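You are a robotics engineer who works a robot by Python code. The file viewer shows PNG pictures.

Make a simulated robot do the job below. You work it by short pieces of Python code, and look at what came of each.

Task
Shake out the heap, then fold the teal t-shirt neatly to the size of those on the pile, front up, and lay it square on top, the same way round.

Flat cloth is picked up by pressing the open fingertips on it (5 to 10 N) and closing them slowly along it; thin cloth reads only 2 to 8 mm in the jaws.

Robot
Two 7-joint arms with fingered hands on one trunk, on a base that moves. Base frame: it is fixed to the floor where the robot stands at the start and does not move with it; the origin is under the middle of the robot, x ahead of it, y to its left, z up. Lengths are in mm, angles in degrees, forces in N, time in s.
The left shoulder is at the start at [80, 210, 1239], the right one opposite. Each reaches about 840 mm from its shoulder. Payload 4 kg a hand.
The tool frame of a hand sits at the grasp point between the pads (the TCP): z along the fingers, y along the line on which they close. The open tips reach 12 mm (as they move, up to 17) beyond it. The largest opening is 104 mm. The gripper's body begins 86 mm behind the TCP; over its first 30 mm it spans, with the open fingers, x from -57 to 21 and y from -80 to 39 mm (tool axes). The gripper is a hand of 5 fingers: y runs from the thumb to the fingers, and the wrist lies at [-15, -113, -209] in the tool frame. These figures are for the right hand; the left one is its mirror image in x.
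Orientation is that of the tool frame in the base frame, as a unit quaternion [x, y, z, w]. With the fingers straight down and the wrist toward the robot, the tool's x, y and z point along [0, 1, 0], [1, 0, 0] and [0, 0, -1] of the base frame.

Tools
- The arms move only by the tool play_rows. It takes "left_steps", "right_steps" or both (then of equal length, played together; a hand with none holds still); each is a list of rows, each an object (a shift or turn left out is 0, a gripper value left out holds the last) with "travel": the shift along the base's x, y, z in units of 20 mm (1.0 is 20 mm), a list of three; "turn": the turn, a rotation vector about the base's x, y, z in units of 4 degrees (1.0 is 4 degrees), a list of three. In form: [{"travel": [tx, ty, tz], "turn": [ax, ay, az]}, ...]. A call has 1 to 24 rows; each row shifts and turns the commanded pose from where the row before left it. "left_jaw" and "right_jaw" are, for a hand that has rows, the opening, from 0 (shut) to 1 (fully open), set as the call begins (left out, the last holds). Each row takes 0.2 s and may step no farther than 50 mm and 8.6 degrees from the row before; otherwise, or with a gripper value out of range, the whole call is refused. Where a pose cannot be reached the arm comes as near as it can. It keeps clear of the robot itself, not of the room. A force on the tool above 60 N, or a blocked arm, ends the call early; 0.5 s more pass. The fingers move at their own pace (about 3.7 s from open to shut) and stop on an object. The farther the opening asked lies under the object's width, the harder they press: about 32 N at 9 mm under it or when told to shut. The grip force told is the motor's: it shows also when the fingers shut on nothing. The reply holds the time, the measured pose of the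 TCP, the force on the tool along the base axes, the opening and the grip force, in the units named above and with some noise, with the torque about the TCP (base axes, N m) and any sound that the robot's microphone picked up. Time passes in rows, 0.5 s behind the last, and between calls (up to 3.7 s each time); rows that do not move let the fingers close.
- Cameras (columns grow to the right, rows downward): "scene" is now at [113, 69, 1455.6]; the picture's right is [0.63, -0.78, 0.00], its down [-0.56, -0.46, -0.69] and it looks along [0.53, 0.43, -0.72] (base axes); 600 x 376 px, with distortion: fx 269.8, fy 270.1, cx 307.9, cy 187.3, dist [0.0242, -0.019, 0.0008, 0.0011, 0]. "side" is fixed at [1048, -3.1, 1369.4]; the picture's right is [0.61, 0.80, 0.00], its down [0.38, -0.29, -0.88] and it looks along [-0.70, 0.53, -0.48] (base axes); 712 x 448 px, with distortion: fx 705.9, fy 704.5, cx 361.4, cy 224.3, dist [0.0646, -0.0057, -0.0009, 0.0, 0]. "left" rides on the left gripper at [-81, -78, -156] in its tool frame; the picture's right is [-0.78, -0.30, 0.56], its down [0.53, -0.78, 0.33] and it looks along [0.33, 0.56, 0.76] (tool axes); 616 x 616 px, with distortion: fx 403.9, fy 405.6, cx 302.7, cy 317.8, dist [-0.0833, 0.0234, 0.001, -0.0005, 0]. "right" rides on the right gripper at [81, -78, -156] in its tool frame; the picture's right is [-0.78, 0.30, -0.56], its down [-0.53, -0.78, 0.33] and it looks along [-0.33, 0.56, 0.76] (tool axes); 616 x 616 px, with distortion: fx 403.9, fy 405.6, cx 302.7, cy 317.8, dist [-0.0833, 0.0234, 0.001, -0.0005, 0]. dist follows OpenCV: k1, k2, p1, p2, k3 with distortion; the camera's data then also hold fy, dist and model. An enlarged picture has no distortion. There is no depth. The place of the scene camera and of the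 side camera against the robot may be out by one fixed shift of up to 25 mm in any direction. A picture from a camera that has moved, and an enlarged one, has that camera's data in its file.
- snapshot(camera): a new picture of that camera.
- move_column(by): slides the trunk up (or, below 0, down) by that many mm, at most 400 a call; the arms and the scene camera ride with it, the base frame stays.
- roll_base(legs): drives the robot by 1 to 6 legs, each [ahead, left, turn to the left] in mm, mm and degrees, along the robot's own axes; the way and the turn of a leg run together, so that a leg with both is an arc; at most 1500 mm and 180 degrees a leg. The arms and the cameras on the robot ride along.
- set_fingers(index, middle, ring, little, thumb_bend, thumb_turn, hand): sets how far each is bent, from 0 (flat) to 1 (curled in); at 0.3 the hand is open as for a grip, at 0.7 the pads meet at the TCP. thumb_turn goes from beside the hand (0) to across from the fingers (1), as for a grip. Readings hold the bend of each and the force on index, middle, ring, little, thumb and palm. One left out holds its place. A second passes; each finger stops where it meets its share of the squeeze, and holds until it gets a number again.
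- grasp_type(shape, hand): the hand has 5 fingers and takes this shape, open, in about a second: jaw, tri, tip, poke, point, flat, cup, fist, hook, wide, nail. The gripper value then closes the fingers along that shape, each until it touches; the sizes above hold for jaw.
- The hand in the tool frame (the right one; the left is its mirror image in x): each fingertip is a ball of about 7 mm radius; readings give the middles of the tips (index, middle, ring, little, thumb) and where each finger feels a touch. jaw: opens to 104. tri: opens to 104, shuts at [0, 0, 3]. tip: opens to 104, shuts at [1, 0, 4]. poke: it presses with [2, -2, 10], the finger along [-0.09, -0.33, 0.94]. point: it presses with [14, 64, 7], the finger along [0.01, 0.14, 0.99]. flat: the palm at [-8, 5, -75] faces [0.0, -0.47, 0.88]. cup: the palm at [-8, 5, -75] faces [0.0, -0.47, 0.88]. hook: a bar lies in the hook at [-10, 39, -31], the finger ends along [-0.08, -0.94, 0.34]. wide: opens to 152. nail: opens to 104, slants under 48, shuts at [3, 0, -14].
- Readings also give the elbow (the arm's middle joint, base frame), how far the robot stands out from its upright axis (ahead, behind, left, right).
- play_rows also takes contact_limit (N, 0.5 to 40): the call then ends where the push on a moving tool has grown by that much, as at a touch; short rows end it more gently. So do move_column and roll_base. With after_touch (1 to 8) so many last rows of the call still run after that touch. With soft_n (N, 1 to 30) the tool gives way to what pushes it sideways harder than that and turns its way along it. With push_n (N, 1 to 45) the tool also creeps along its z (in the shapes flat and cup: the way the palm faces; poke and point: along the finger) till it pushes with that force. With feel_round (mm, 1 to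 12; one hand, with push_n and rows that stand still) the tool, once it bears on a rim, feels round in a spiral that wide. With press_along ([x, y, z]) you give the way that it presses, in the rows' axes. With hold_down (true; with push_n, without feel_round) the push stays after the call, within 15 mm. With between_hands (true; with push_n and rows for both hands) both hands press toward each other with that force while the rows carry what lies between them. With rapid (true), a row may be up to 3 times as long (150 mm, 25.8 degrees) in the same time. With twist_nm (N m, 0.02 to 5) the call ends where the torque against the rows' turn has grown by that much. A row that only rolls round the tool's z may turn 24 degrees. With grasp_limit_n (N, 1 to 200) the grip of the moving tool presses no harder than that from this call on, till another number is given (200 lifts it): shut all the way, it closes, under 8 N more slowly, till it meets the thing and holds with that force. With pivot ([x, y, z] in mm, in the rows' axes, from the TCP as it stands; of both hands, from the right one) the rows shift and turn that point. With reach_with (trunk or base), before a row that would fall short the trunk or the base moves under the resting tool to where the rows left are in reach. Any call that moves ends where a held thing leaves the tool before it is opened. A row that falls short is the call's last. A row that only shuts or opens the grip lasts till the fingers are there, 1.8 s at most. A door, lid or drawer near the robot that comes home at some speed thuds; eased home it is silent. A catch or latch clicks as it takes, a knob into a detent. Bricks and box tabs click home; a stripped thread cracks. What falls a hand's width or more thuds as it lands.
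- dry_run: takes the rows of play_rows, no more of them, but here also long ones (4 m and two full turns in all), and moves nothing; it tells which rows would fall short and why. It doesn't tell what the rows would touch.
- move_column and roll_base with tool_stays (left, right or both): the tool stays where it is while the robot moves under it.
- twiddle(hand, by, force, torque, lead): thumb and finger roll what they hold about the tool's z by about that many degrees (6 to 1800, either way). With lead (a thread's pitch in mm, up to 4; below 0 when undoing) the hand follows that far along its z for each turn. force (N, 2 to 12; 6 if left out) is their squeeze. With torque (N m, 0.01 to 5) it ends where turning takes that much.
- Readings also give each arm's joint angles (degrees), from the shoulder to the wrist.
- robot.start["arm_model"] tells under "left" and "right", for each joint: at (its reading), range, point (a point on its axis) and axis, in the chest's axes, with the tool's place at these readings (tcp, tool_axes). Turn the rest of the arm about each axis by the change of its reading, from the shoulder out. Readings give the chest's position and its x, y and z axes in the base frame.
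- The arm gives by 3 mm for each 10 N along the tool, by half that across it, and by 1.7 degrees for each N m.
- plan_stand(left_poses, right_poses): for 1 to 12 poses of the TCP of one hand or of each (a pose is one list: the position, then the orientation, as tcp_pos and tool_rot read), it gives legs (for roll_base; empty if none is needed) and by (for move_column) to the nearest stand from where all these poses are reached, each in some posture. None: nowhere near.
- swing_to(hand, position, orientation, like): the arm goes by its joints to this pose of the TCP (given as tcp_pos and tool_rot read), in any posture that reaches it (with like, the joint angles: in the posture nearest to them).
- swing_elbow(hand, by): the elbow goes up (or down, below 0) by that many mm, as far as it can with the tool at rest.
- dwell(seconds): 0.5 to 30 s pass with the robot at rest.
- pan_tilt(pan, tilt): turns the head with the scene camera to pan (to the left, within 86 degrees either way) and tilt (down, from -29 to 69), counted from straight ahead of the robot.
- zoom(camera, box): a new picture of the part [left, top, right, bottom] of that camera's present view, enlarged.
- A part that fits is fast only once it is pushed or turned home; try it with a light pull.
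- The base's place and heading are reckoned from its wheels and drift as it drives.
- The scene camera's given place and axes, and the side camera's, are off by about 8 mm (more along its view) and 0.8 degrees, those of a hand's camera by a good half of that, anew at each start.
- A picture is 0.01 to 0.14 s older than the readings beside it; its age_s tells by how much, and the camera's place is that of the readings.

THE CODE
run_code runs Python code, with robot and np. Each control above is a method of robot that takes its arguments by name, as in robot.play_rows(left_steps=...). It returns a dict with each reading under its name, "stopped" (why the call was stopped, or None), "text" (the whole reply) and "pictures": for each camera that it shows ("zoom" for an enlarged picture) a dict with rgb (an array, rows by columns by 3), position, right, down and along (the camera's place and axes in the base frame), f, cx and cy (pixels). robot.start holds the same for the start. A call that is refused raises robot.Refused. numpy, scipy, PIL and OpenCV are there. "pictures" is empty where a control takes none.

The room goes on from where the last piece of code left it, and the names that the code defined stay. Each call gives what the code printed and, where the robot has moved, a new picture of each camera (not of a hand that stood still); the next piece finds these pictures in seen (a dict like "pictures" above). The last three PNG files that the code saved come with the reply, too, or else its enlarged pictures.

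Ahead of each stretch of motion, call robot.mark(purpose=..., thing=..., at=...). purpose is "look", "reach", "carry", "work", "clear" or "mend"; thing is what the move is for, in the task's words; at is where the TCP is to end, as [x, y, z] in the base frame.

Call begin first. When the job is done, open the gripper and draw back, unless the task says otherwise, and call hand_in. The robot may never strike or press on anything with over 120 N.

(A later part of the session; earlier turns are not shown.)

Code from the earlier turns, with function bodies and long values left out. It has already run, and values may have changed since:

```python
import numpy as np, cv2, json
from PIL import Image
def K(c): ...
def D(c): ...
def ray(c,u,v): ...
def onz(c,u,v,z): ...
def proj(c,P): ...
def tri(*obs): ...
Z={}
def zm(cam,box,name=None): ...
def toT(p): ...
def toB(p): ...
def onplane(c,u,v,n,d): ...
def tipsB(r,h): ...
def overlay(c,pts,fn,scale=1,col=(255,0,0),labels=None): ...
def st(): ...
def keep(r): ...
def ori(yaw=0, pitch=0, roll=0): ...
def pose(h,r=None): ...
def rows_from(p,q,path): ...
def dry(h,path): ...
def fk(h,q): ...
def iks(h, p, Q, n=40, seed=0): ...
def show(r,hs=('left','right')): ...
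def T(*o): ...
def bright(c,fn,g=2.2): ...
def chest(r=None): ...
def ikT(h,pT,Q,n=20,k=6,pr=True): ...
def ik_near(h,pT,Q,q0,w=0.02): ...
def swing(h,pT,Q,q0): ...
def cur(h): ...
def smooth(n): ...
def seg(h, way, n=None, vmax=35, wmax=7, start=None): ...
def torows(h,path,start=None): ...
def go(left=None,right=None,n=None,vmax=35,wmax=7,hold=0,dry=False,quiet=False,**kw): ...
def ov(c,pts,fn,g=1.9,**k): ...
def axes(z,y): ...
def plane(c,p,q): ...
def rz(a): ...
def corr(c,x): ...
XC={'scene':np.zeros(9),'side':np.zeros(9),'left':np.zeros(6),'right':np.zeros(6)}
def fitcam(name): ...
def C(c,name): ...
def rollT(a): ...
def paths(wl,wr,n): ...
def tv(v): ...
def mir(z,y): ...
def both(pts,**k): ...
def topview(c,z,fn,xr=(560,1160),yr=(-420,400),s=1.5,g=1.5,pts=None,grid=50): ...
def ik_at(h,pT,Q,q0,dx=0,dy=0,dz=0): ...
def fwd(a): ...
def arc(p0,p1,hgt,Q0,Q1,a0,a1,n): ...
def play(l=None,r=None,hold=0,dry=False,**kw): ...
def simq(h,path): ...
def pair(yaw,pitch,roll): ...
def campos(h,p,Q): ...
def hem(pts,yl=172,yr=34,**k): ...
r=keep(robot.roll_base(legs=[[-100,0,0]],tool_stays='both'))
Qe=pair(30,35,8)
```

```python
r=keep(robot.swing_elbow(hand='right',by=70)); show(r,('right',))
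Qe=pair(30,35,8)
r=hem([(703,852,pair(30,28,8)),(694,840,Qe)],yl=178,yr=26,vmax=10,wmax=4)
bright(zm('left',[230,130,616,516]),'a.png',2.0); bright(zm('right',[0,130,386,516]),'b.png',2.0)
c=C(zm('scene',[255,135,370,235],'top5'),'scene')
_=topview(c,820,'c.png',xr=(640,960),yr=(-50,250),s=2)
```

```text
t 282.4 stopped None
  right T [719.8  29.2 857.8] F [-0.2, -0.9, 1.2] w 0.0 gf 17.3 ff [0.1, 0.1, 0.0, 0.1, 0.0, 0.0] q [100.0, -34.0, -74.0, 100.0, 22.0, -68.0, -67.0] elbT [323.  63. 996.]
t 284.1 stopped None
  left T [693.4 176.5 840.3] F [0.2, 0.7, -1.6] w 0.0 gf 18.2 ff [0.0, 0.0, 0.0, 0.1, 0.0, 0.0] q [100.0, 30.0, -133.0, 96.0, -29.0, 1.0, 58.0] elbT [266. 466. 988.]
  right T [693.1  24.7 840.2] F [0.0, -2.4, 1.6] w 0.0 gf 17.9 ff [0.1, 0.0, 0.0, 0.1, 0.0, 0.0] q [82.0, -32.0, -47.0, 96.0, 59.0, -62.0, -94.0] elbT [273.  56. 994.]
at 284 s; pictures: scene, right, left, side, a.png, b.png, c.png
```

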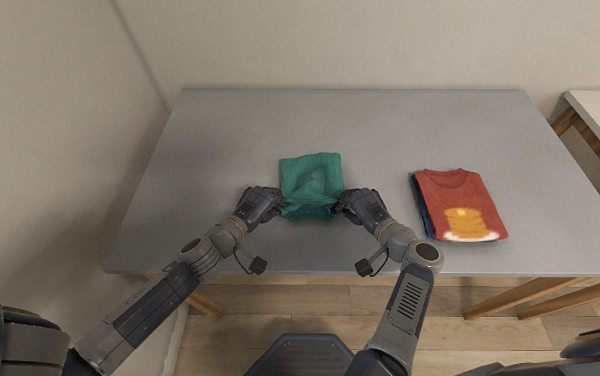

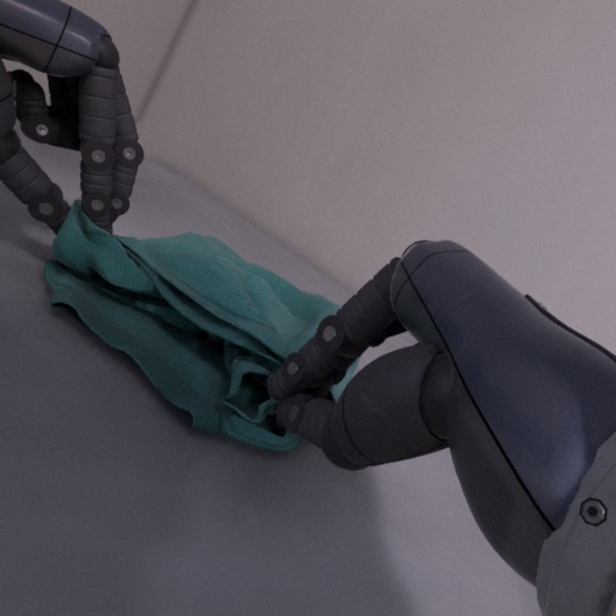

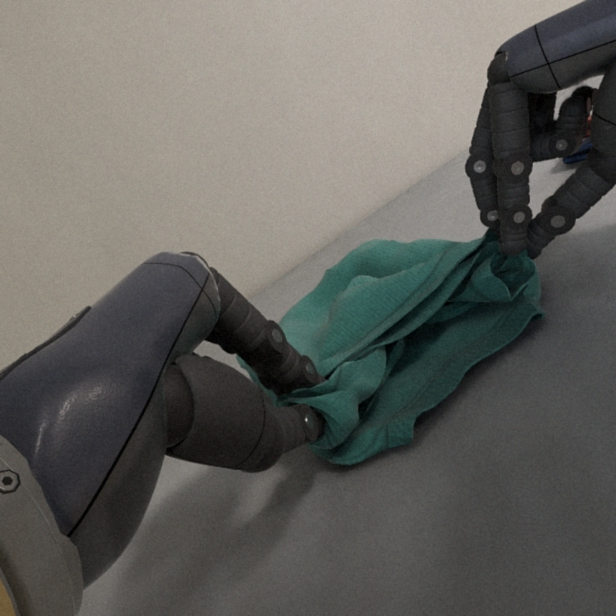

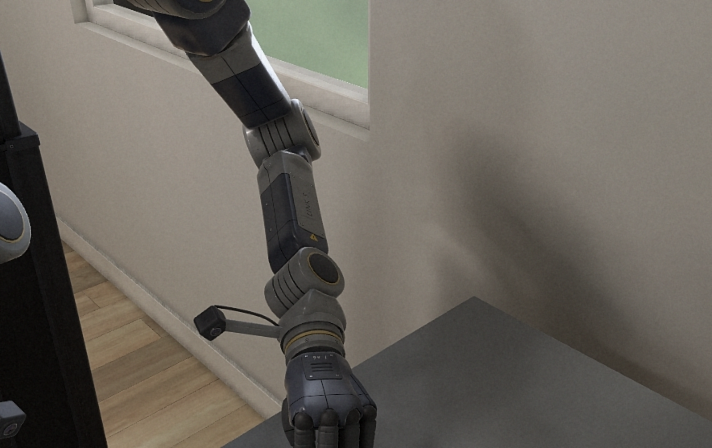

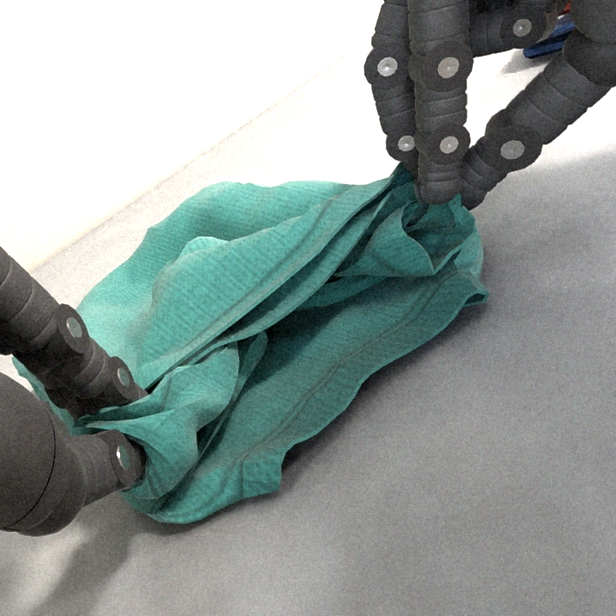

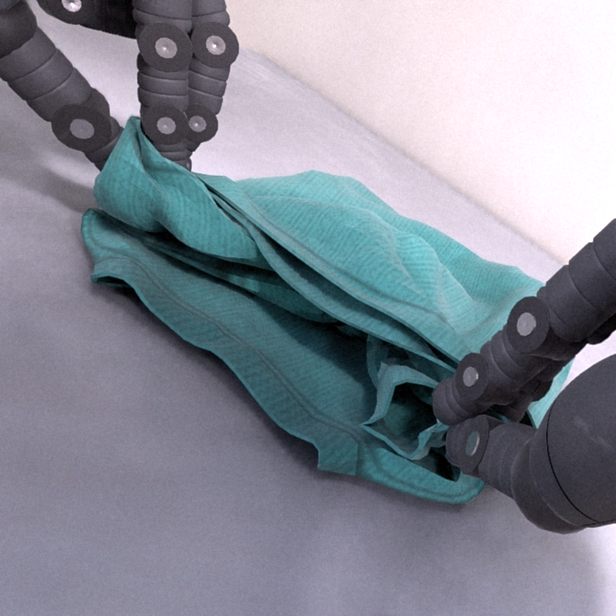

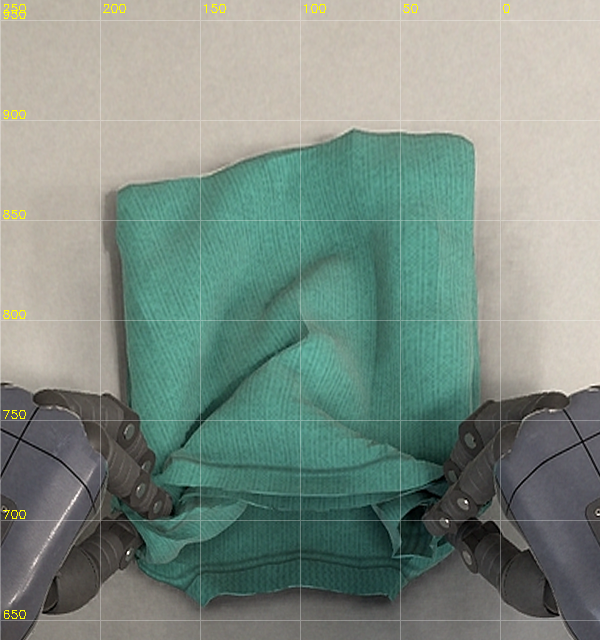

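```python
c=robot.snapshot(camera='scene')['pictures']['scene']; sd=robot.snapshot(camera='side')['pictures']['side']
print({k:v for k,v in c.items() if k!='rgb'})
Image.fromarray(c['rgb']).resize((1200,752),Image.BICUBIC).save('a.png')
Image.fromarray(sd['rgb']).resize((1424,896),Image.BICUBIC).save('b.png')
z=zm('scene',[190,80,460,250],'s0')
topview(C(z,'scene'),820,'c.png',xr=(540,1000),yr=(-420,260),s=1.8)
print(XC)
show(st())
```

```text
{'position': array([ 344.3,  130.4, 1441.5]), 'right': array([ 9.220e-02, -9.957e-01,  7.000e-04]), 'down': array([-0.8161, -0.0759, -0.5729]), 'along': array([ 0.5705,  0.0522, -0.8196]), 'f': 269.8, 'cx': 307.9, 'cy': 187.3, 'fy': 270.1, 'dist': array([ 0.0242, -0.019 ,  0.0008,  0.0011,  0.    ]), 'model': 'radial', 'age_s': 0.07}
{'scene': array([ 5.43065199e+00,  3.23849147e+00, -1.31431003e+00,  3.62398683e-03,
       -3.08785171e-01, -5.06865027e-01, -9.65114062e+00,  9.01597601e+00,
       -1.43105348e+01]), 'side': array([0., 0., 0., 0., 0., 0., 0., 0., 0.]), 'left': array([0., 0., 0., 0., 0., 0.]), 'right': array([0., 0., 0., 0., 0., 0.])}
t 284.1 stopped None
  left T [693.4 176.5 840.3] F [0.2, 0.7, -1.6] w 0.0 gf 18.2 ff [0.0, 0.0, 0.0, 0.1, 0.0, 0.0] q [100.0, 30.0, -133.0, 96.0, -29.0, 1.0, 58.0] elbT [266. 466. 988.]
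  right T [693.1  24.7 840.2] F [0.0, -2.4, 1.6] w 0.0 gf 17.9 ff [0.1, 0.0, 0.0, 0.1, 0.0, 0.0] q [82.0, -32.0, -47.0, 96.0, 59.0, -62.0, -94.0] elbT [273.  56. 994.]
at 284 s; pictures: a.png, b.png, c.png
```

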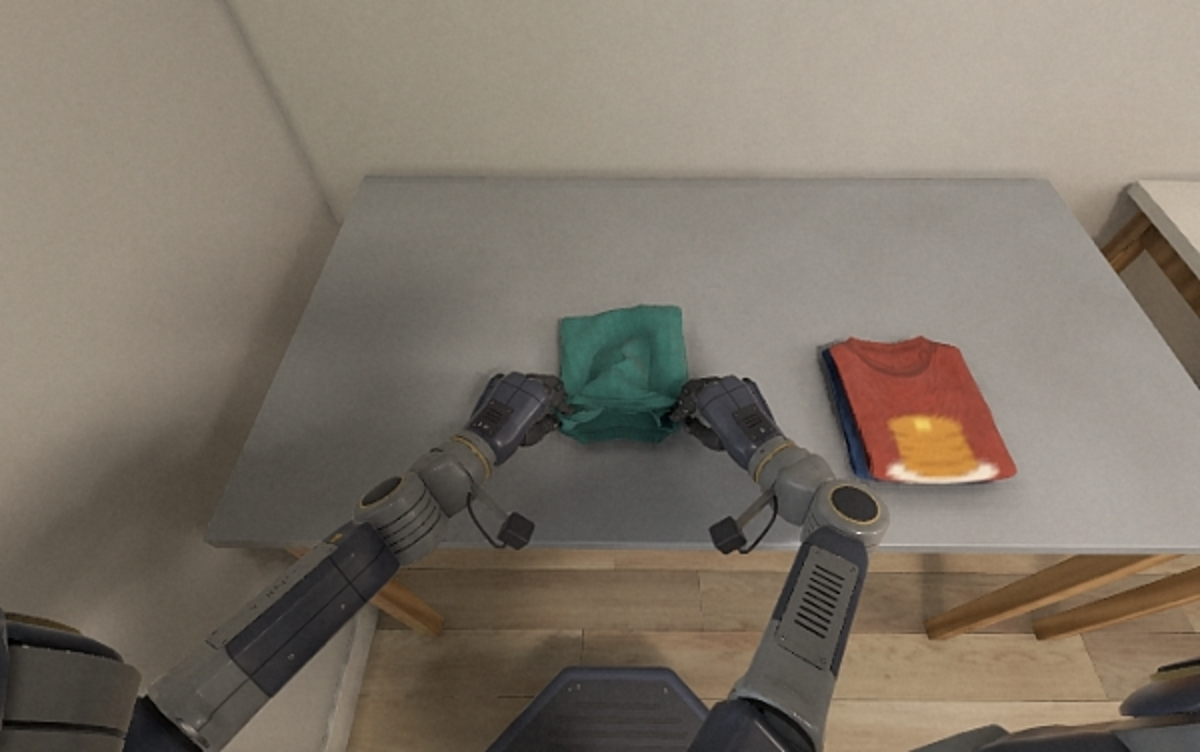

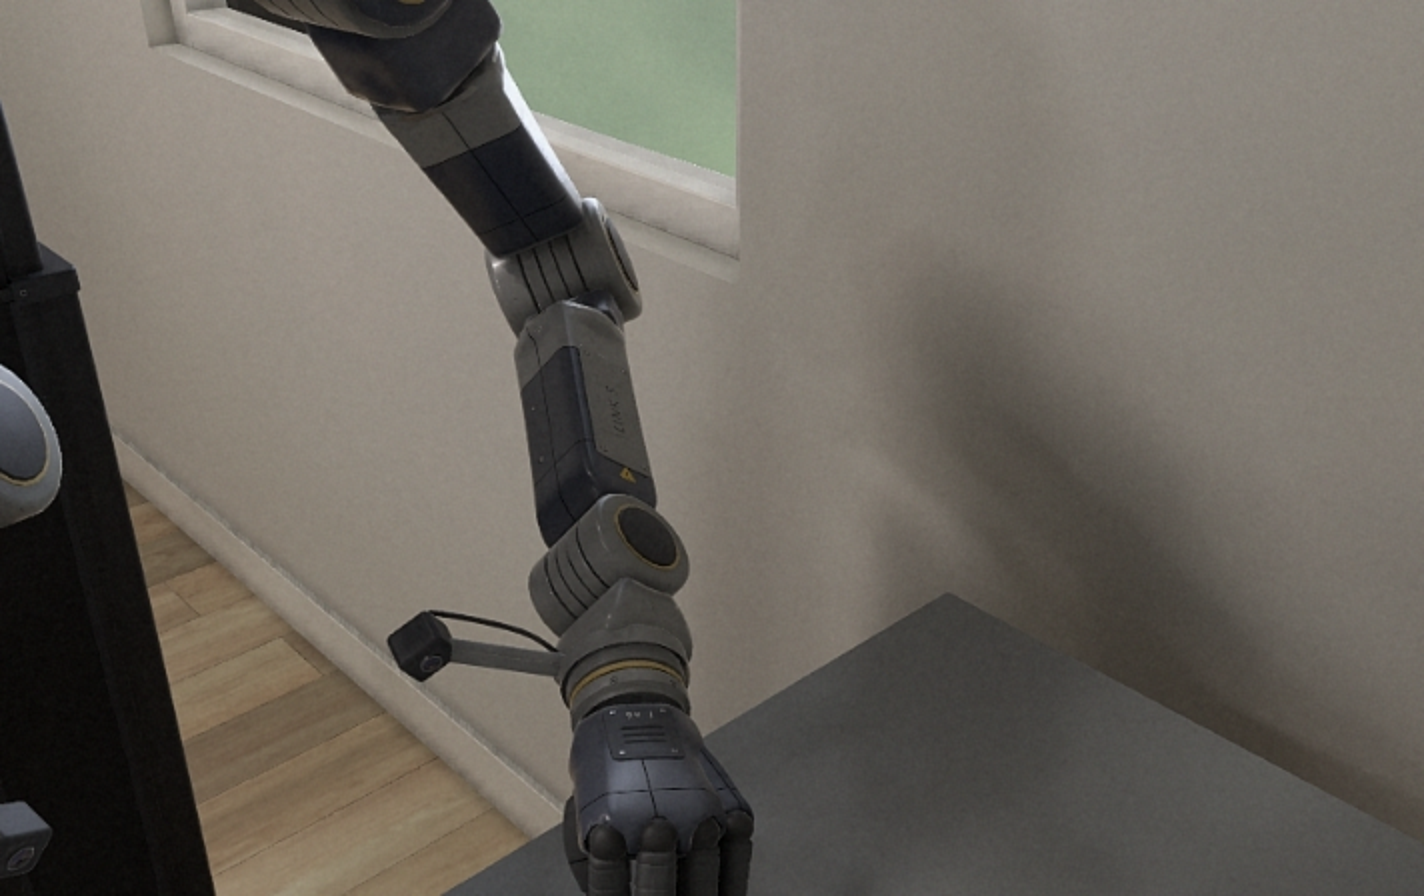

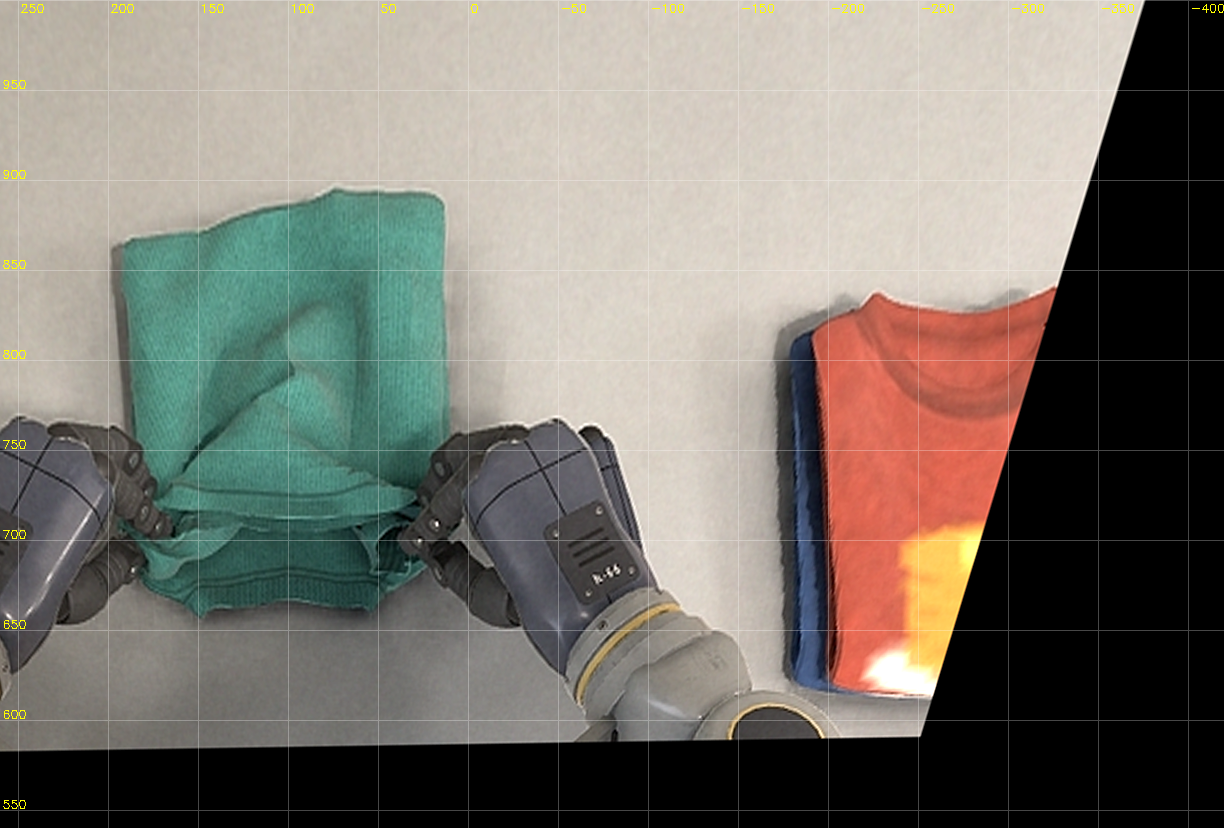

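```python
cl=robot.snapshot(camera='left')['pictures']['left']; cr=robot.snapshot(camera='right')['pictures']['right']
bright(cl,'a.png',1.6); bright(cr,'b.png',1.6)
z=zm('scene',[265,140,365,235],'s1'); bright(z,'c.png',1.5)
print(toT(cl['position']),toT(cr['position']))
```

```text
[521.40062716 194.09553317 922.3       ] [518.97575629   6.89451822 922.8       ]
at 284 s; pictures: a.png, b.png, c.png
```

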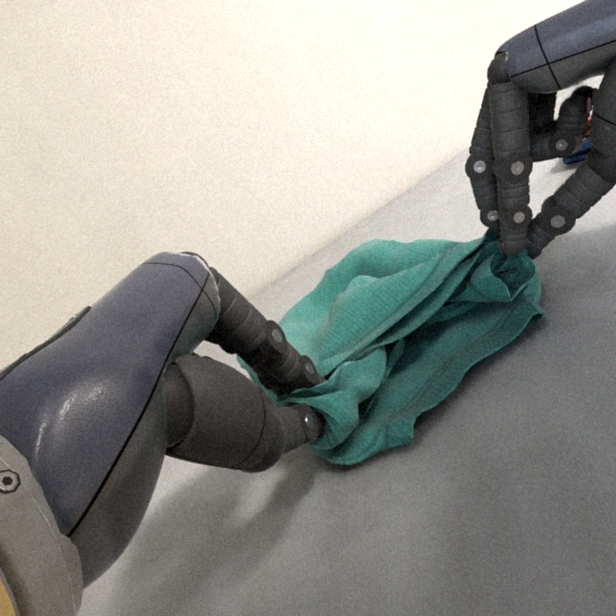

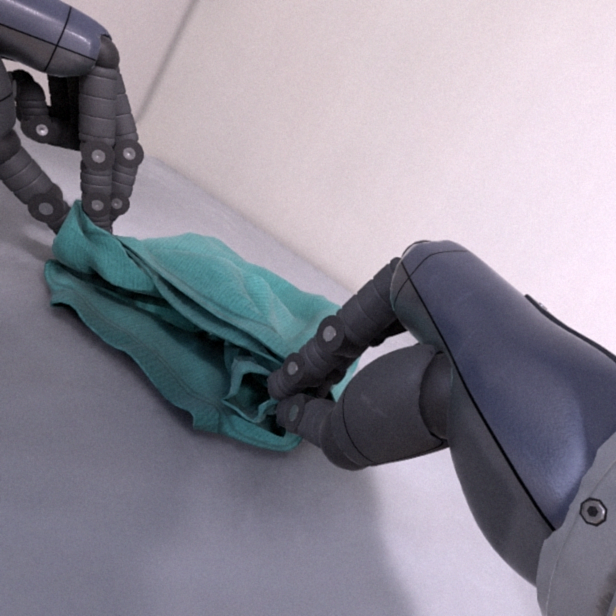

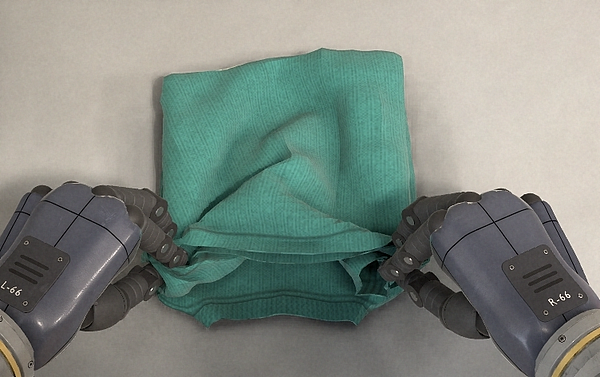

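```python
a=zm('left',[220,200,570,480],'l1'); b=zm('right',[30,180,380,470],'r1')
def mk(c,fn,g=1.6,s=2):
    im=np.clip(c['rgb'].astype(float)*g,0,255).astype(np.uint8)
    im=cv2.resize(im,None,fx=s,fy=s,interpolation=cv2.INTER_CUBIC); return im
s1=C(Z['s1'],'scene')
cols=[(255,0,0),(255,255,0),(0,0,255),(255,0,255)]
for c,fn in ((a,'a.png'),(b,'b.png')):
    im=mk(c,fn)
    for (u,v),col in zip([(163,76),(322,48),(402,55),(280,135)],cols):
        for z in (800,810,820,830,840,850,860):
            p=onz(s1,u,v,z); uv=np.array(proj(c,p)).ravel()[:2]*2
            cv2.circle(im,(int(uv[0]),int(uv[1])),3,col,-1); cv2.putText(im,str(z),(int(uv[0])+4,int(uv[1])),0,0.4,col,1)
    Image.fromarray(im).save(fn)
for (u,v) in [(163,76),(322,48),(402,55),(280,135)]:
    print([toT(onz(s1,u,v,z)).round().tolist() for z in (810,830,850)])
```

```text
[[874.0, 193.0, 810.0], [857.0, 190.0, 830.0], [839.0, 187.0, 850.0]]
[[904.0, 73.0, 810.0], [886.0, 74.0, 830.0], [868.0, 75.0, 850.0]]
[[898.0, 11.0, 810.0], [880.0, 14.0, 830.0], [862.0, 17.0, 850.0]]
[[819.0, 104.0, 810.0], [803.0, 104.0, 830.0], [788.0, 104.0, 850.0]]
at 284 s; pictures: a.png, b.png
```

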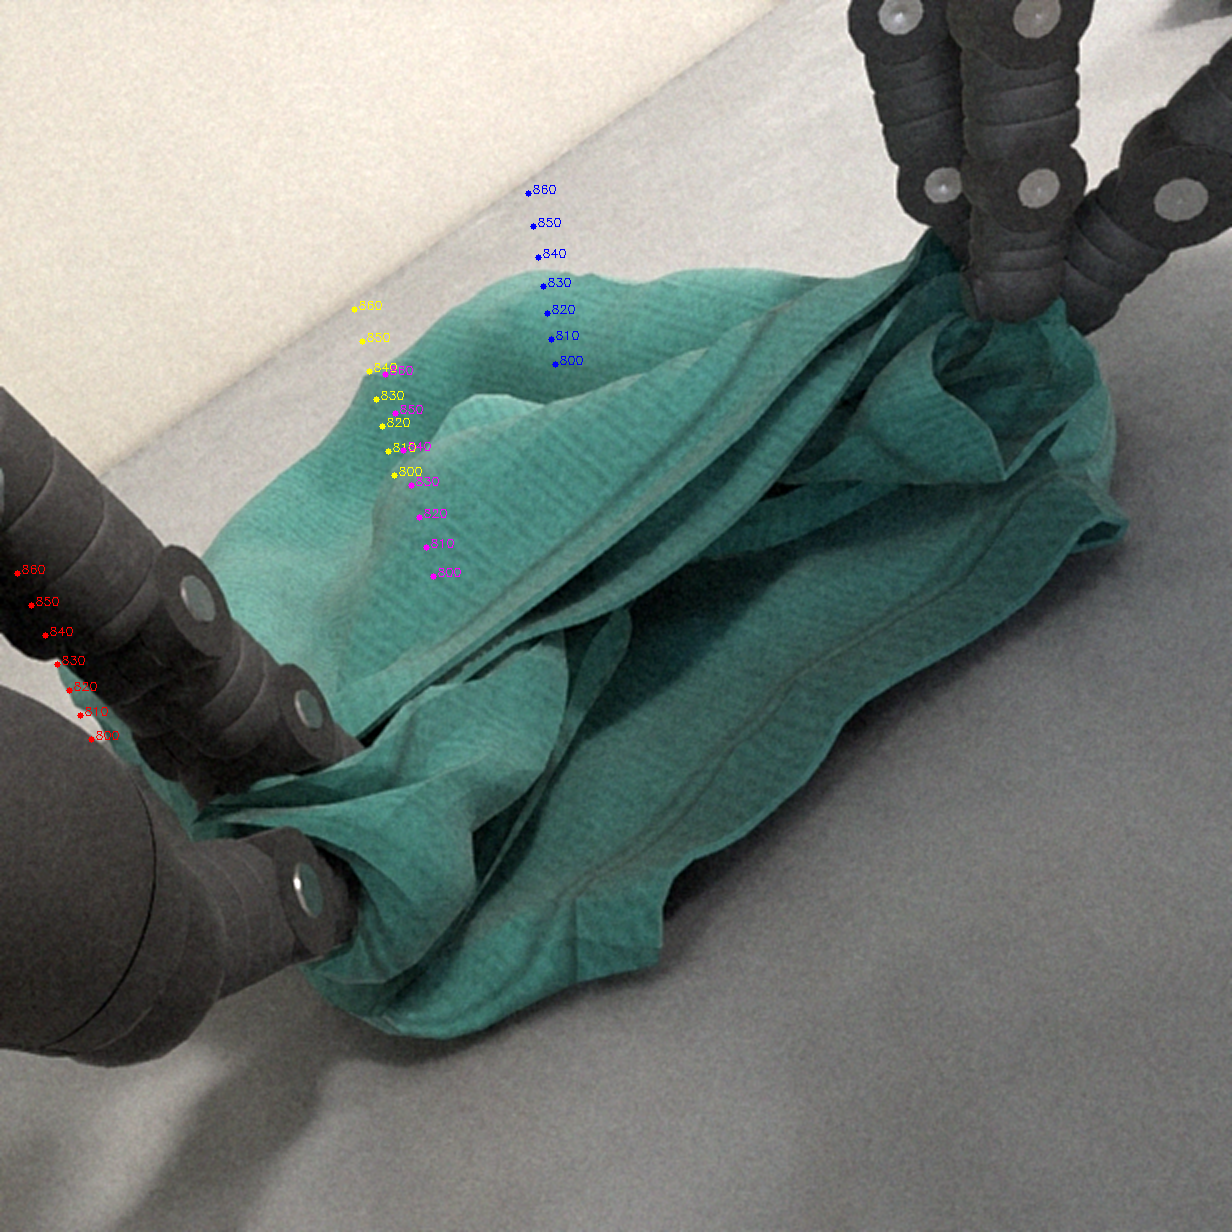

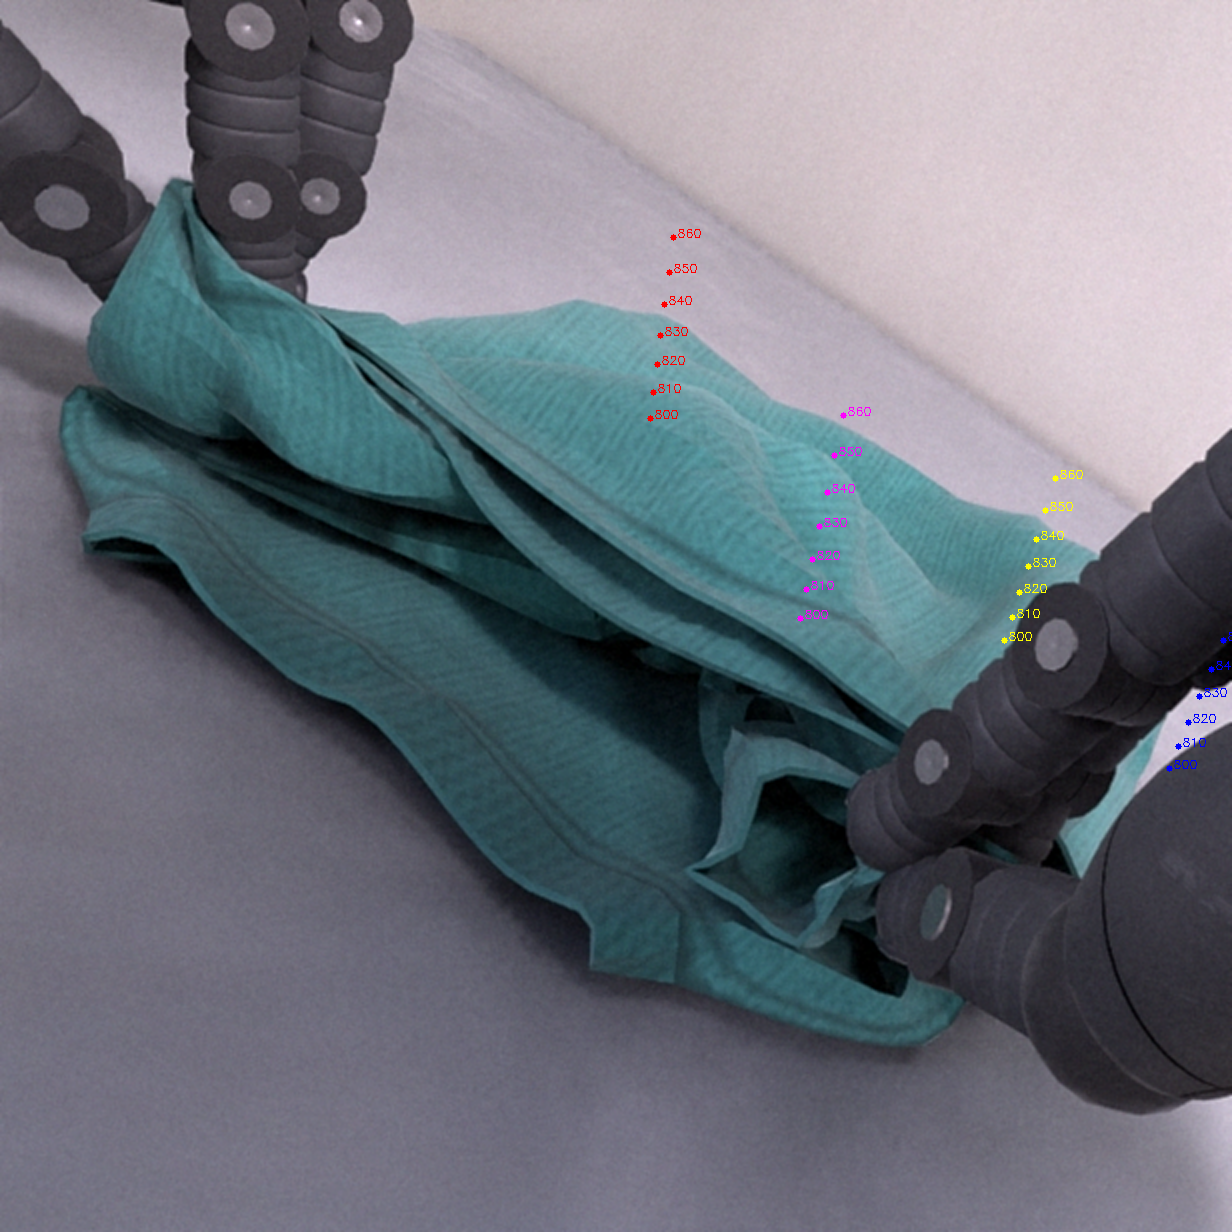

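```python
a=Z['l1']; b=Z['r1']
h=lambda c,u,v:(c,u/2,v/2)
print('L collar tip low',T(h(a,662,945),h(b,88,548)))
print('L collar tip up',T(h(a,668,875),h(b,95,512)))
print('L collar base low',T(h(a,578,982),h(b,100,508)))
print('R collar tip low',T(h(a,1128,522),h(b,590,968)))
print('R collar tip up',T(h(a,1085,480),h(b,590,925)))
print('collar mid',T(h(a,845,722),h(b,345,703)))
print('R flap tip',T(h(a,1003,478),h(b,690,872)))
print('R flap tip2',T(h(a,935,345),h(b,735,732)))
for name,c,pts in (('left',a,[(578,982),(500,1020),(440,1038),(380,1025),(310,975)]),('right',b,[(678,982),(760,1010),(850,1038),(915,1045),(960,1015)])):
    for u,v in pts:
        print(name,(u,v),[toT(onz(c,u/2,v/2,z)).round().tolist() for z in (802,808,814)])
z=zm('scene',[285,190,345,228],'s2'); 
raw=topview(C(z,'scene'),812,'c.png',xr=(630,760),yr=(0,205),s=6,g=1.8,grid=10)
print({k:v for k,v in st().items() if 'tips' in k or 'bend' in k})
```

```text
L collar tip low ([665.4, 151.5, 805.4], [0.6, 0.6])
L collar tip up ([660.6, 147.4, 815.6], [0.3, 0.3])
L collar base low ([674.3, 161.6, 803.9], [1.7, 1.7])
R collar tip low ([671.2, 54.9, 802.8], [0.1, 0.1])
R collar tip up ([671.3, 57.7, 810.6], [1.9, 1.9])
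collar mid ([674.7, 108.8, 806.4], [0.8, 0.8])
R flap tip ([690.8, 55.7, 810.3], [1.2, 1.2])
R flap tip2 ([686.9, 59.5, 836.5], [0.2, 0.2])
left (578, 982) [[674.0, 162.0, 802.0], [666.0, 163.0, 808.0], [659.0, 165.0, 814.0]]
left (500, 1020) [[678.0, 173.0, 802.0], [671.0, 174.0, 808.0], [663.0, 175.0, 814.0]]
left (440, 1038) [[684.0, 180.0, 802.0], [676.0, 181.0, 808.0], [668.0, 182.0, 814.0]]
left (380, 1025) [[695.0, 185.0, 802.0], [686.0, 186.0, 808.0], [678.0, 186.0, 814.0]]
left (310, 975) [[717.0, 189.0, 802.0], [708.0, 189.0, 808.0], [698.0, 189.0, 814.0]]
right (678, 982) [[682.0, 46.0, 802.0], [674.0, 44.0, 808.0], [666.0, 42.0, 814.0]]
right (760, 1010) [[690.0, 35.0, 802.0], [681.0, 34.0, 808.0], [673.0, 32.0, 814.0]]
right (850, 1038) [[699.0, 23.0, 802.0], [690.0, 22.0, 808.0], [681.0, 21.0, 814.0]]
right (915, 1045) [[708.0, 15.0, 802.0], [699.0, 15.0, 808.0], [690.0, 14.0, 814.0]]
right (960, 1015) [[724.0, 12.0, 802.0], [714.0, 12.0, 808.0], [703.0, 12.0, 814.0]]
{'left_bend': [0.71, 0.71, 1.0, 1.0, 0.7, 1.0], 'left_fingertips': [[-5.8, 1.5, 3.2], [7.5, 3.6, 5.1], [24.8, -3.8, -65.6], [36.8, -5.4, -70.4], [2.8, -11.5, 3.4]], 'right_bend': [0.71, 0.71, 1.0, 1.0, 0.68, 1.0], 'right_fingertips': [[9.1, -1.6, 2.2], [-6.7, 1.4, 4.8], [-24.6, -3.4, -64.5], [-37.3, -5.4, -71.2], [-1.3, -10.9, 2.6]]}
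at 284 s; pictures: c.png
```

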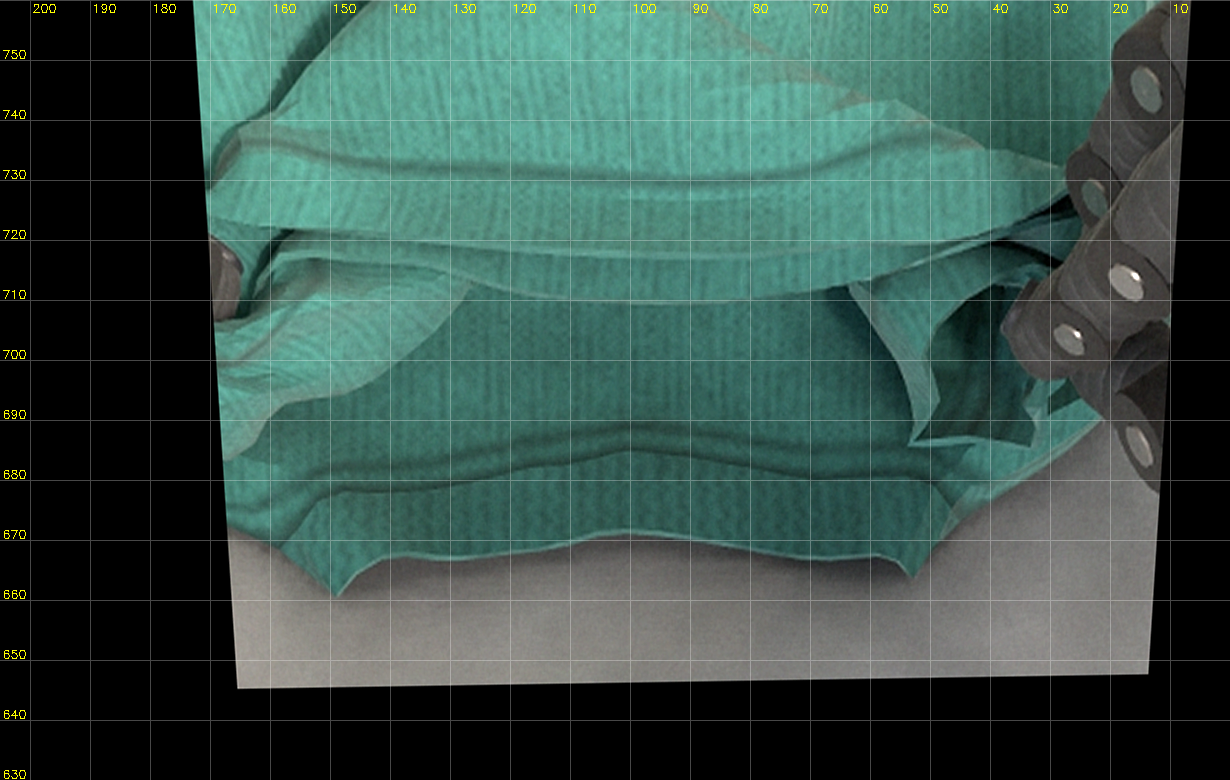

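```python
Q=pair(30,35,8)
robot.mark(purpose='work',thing='teal t-shirt (half fold)',at=toB([706,177,831]).tolist())
go(left=[([708,179,838],Q[0]),([707,177,831],Q[0])],right=[([694,23,838],Q[1]),([694,24,831],Q[1])],n=4,hold=1)
z=zm('scene',[265,140,365,235],'s1'); topview(C(z,'scene'),830,'c.png',xr=(630,920),yr=(-30,230),s=3.5,g=1.6,grid=25)
```

```text
t 286.4 stopped None
  left T [707.7 176.7 830.6] F [-2.0, -0.5, -1.4] w 0.0 gf 18.0 ff [0.0, 0.0, 0.0, 0.0, 0.1, 0.1] q [95.0, 29.0, -128.0, 92.0, -29.0, 3.0, 58.0] elbT [278. 462. 983.]
  right T [695.4  23.2 830.7] F [0.7, -1.0, 1.0] w 0.0 gf 17.6 ff [0.1, 0.0, 0.0, 0.0, 0.0, 0.0] q [83.0, -31.0, -47.0, 94.0, 60.0, -62.0, -95.0] elbT [275.  52. 991.]
at 287 s; pictures: scene, right, left, side, c.png
```

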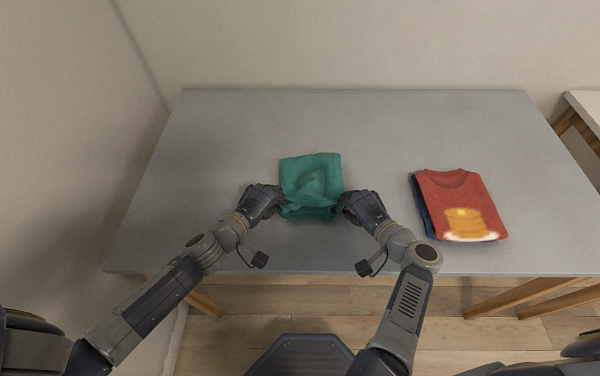

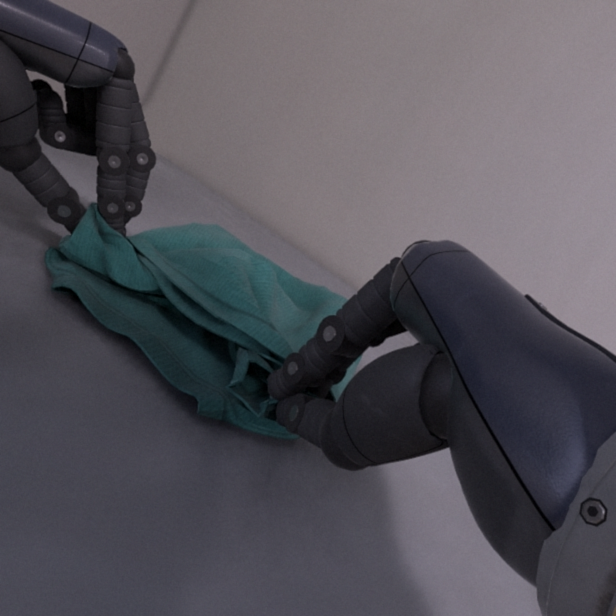

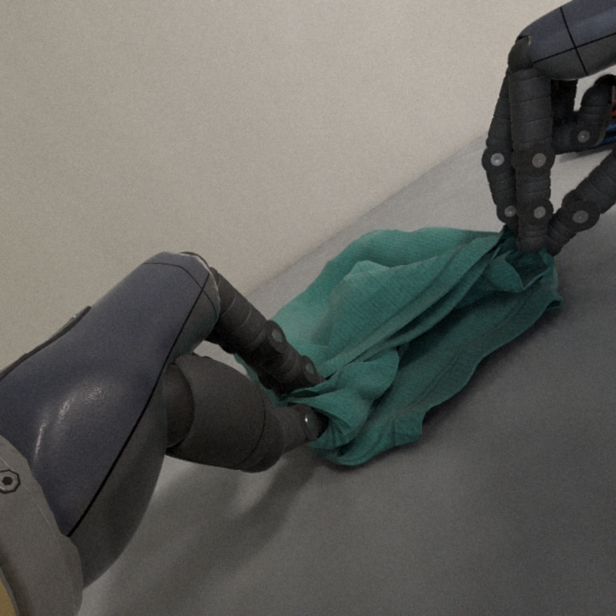

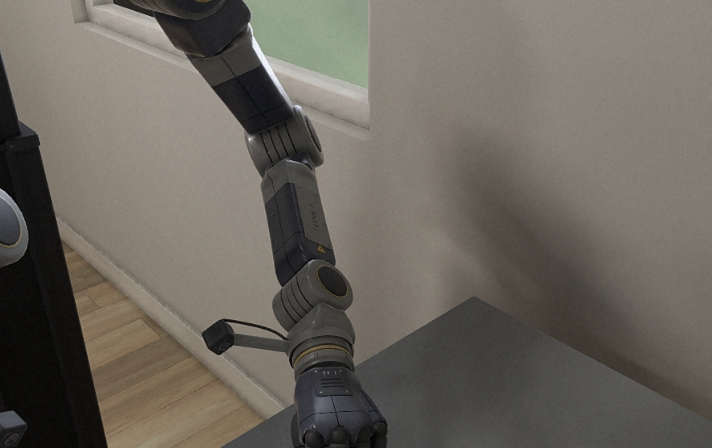

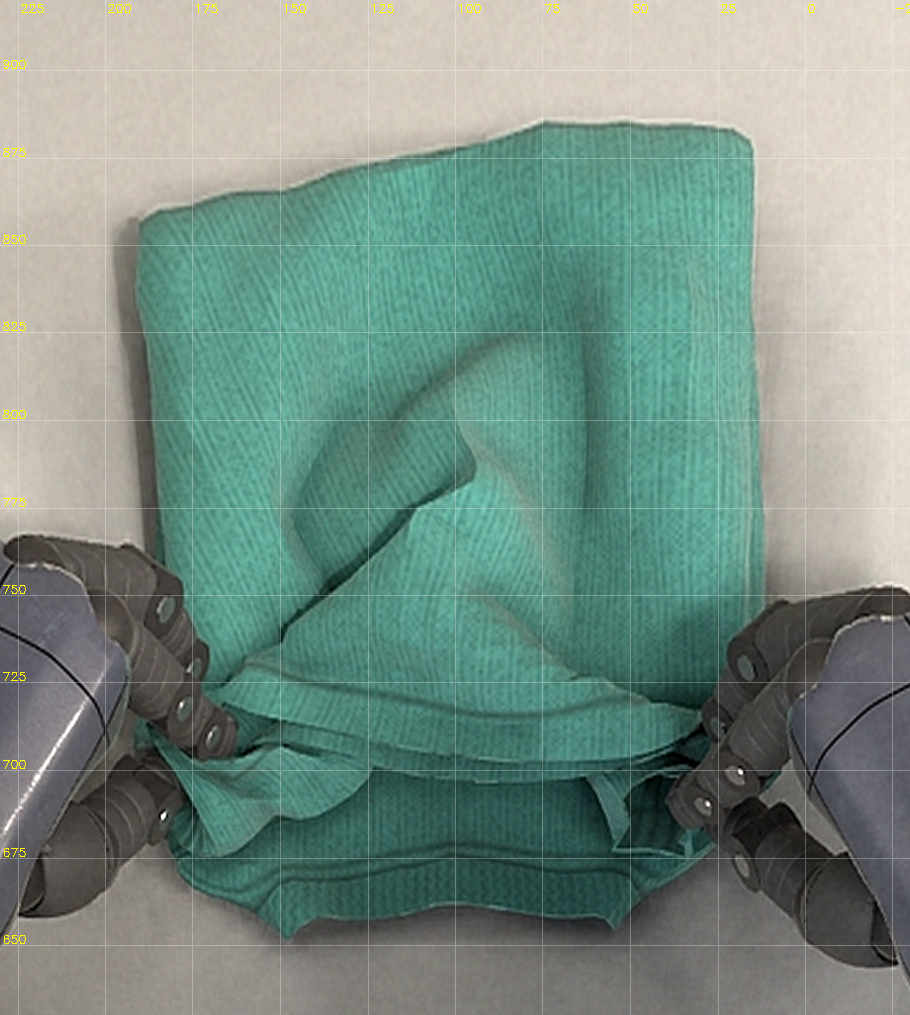

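```python
pl,ql=cur('left'); pr,qr=cur('right')
robot.mark(purpose='clear',thing='teal t-shirt',at=toB([670,225,920]).tolist())
r=keep(robot.play_rows(left_steps=[tv([0,0,0])]*4,right_steps=[tv([0,0,0])]*4,left_jaw=0.3,right_jaw=0.3)); show(r)
Q2=pair(25,22,10)
go(left=[(pl+[-12,18,14],Q[0]),(pl+[-25,40,50],Q[0]),([680,225,925],Q2[0])],right=[(pr+[-12,-18,14],Q[1]),(pr+[-22,-40,50],Q[1]),([680,-25,925],Q2[1])],n=7,left_jaw=0.5,right_jaw=0.5)
z=zm('scene',[265,140,365,235],'s1'); topview(C(z,'scene'),830,'c.png',xr=(630,920),yr=(-30,230),s=3.5,g=1.6,grid=25)
```

```text
t 288.4 stopped None
  left T [707.7 176.8 830.9] F [-1.5, -0.5, -0.2] w 31.3 gf 0.1 ff [0.1, 0.0, 0.1, 0.0, 0.0, 0.0] q [95.0, 29.0, -128.0, 92.0, -29.0, 3.0, 58.0] elbT [278. 462. 983.]
  right T [695.1  23.6 831.2] F [0.9, -1.0, 0.8] w 31.6 gf 0.2 ff [0.0, 0.0, 0.1, 0.0, 0.0, 0.0] q [83.0, -31.0, -47.0, 94.0, 60.0, -62.0, -95.0] elbT [275.  52. 991.]
t 290.4 stopped None
  left T [680.  225.  924.9] F [-1.3, -0.2, -2.3] w 52.1 gf 0.0 ff [0.1, 0.0, 0.1, 0.0, 0.1, 0.0] q [77.0, 65.0, -123.0, 117.0, -5.0, -24.0, 74.0] elbT [ 352.  583. 1124.]
  right T [680.  -24.5 925.1] F [0.3, -2.5, 0.9] w 50.5 gf 0.0 ff [0.0, 0.0, 0.0, 0.0, 0.0, 0.0] q [86.0, -25.0, -60.0, 118.0, 34.0, -73.0, -55.0] elbT [283.  23. 973.]
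at 290 s; pictures: scene, right, left, side, c.png
```

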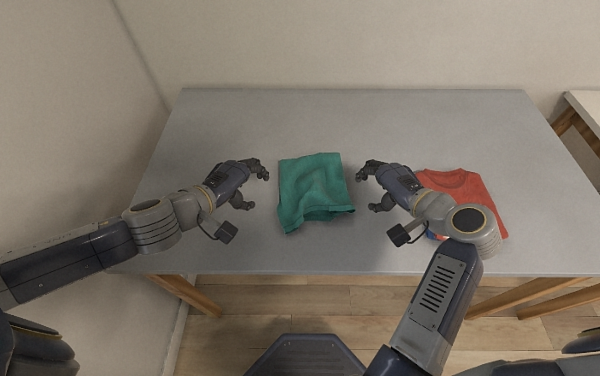

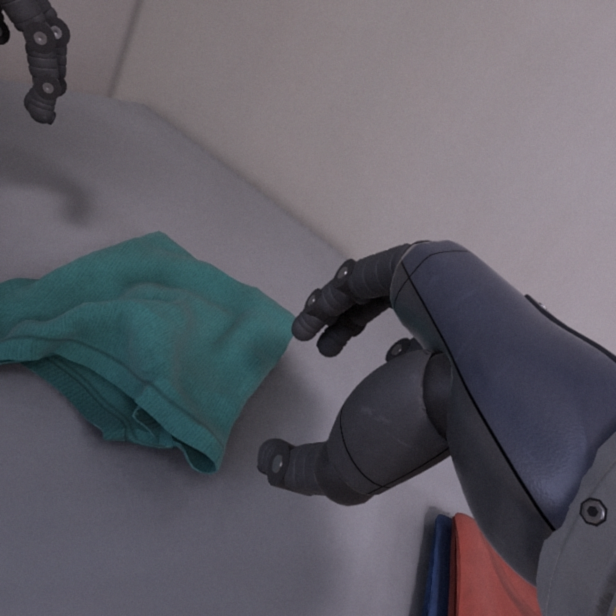

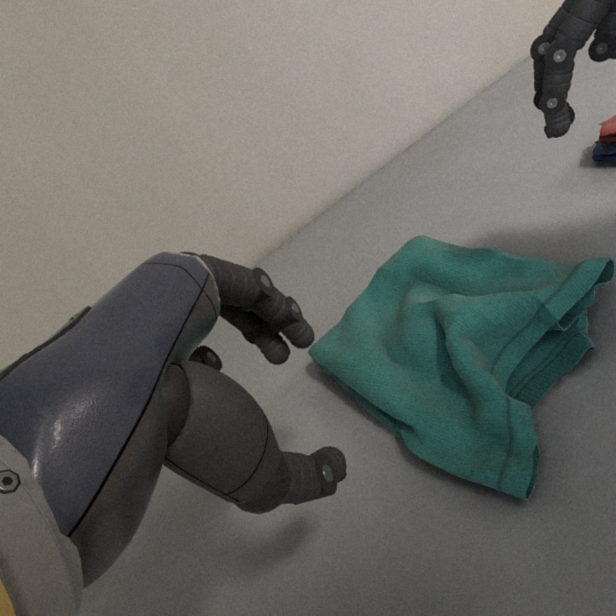

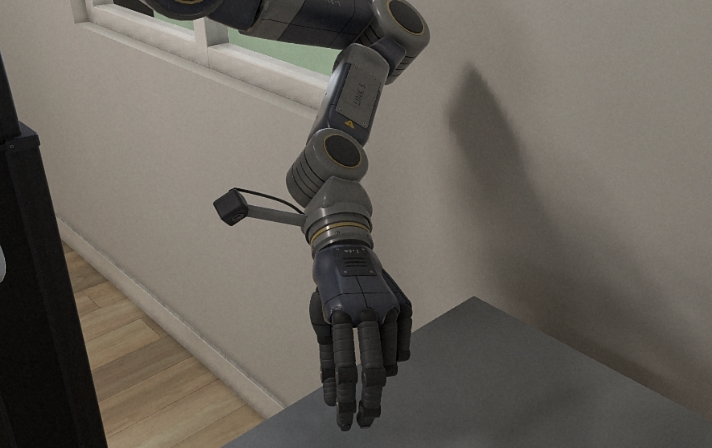

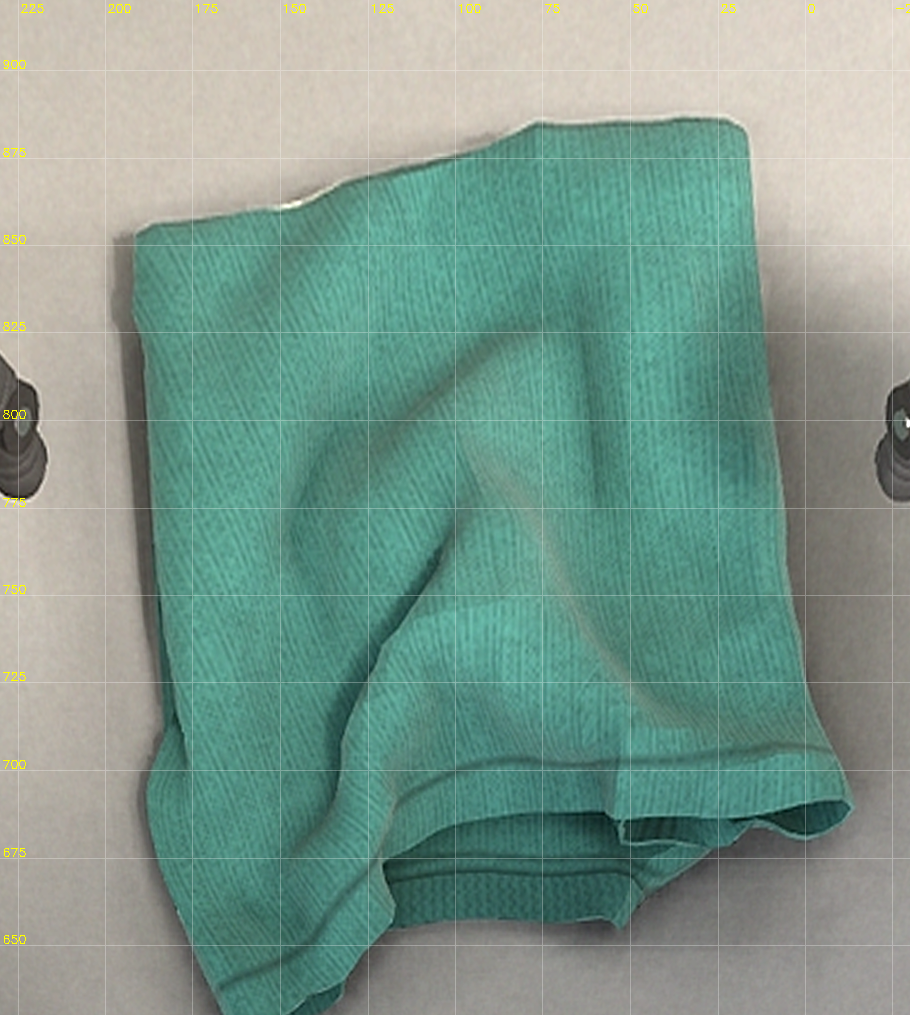

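```python
a=zm('left',[296,210,616,530],'l1'); b=zm('right',[0,200,310,510],'r1')
Image.fromarray(mk(a,'a.png',1.9)).save('a.png'); Image.fromarray(mk(b,'b.png',1.9)).save('b.png')
z=zm('scene',[262,140,372,245],'s1'); topview(C(z,'scene'),820,'c.png',xr=(600,920),yr=(-40,230),s=3.5,g=1.6,grid=25)
```

```text
at 290 s; pictures: a.png, b.png, c.png
```

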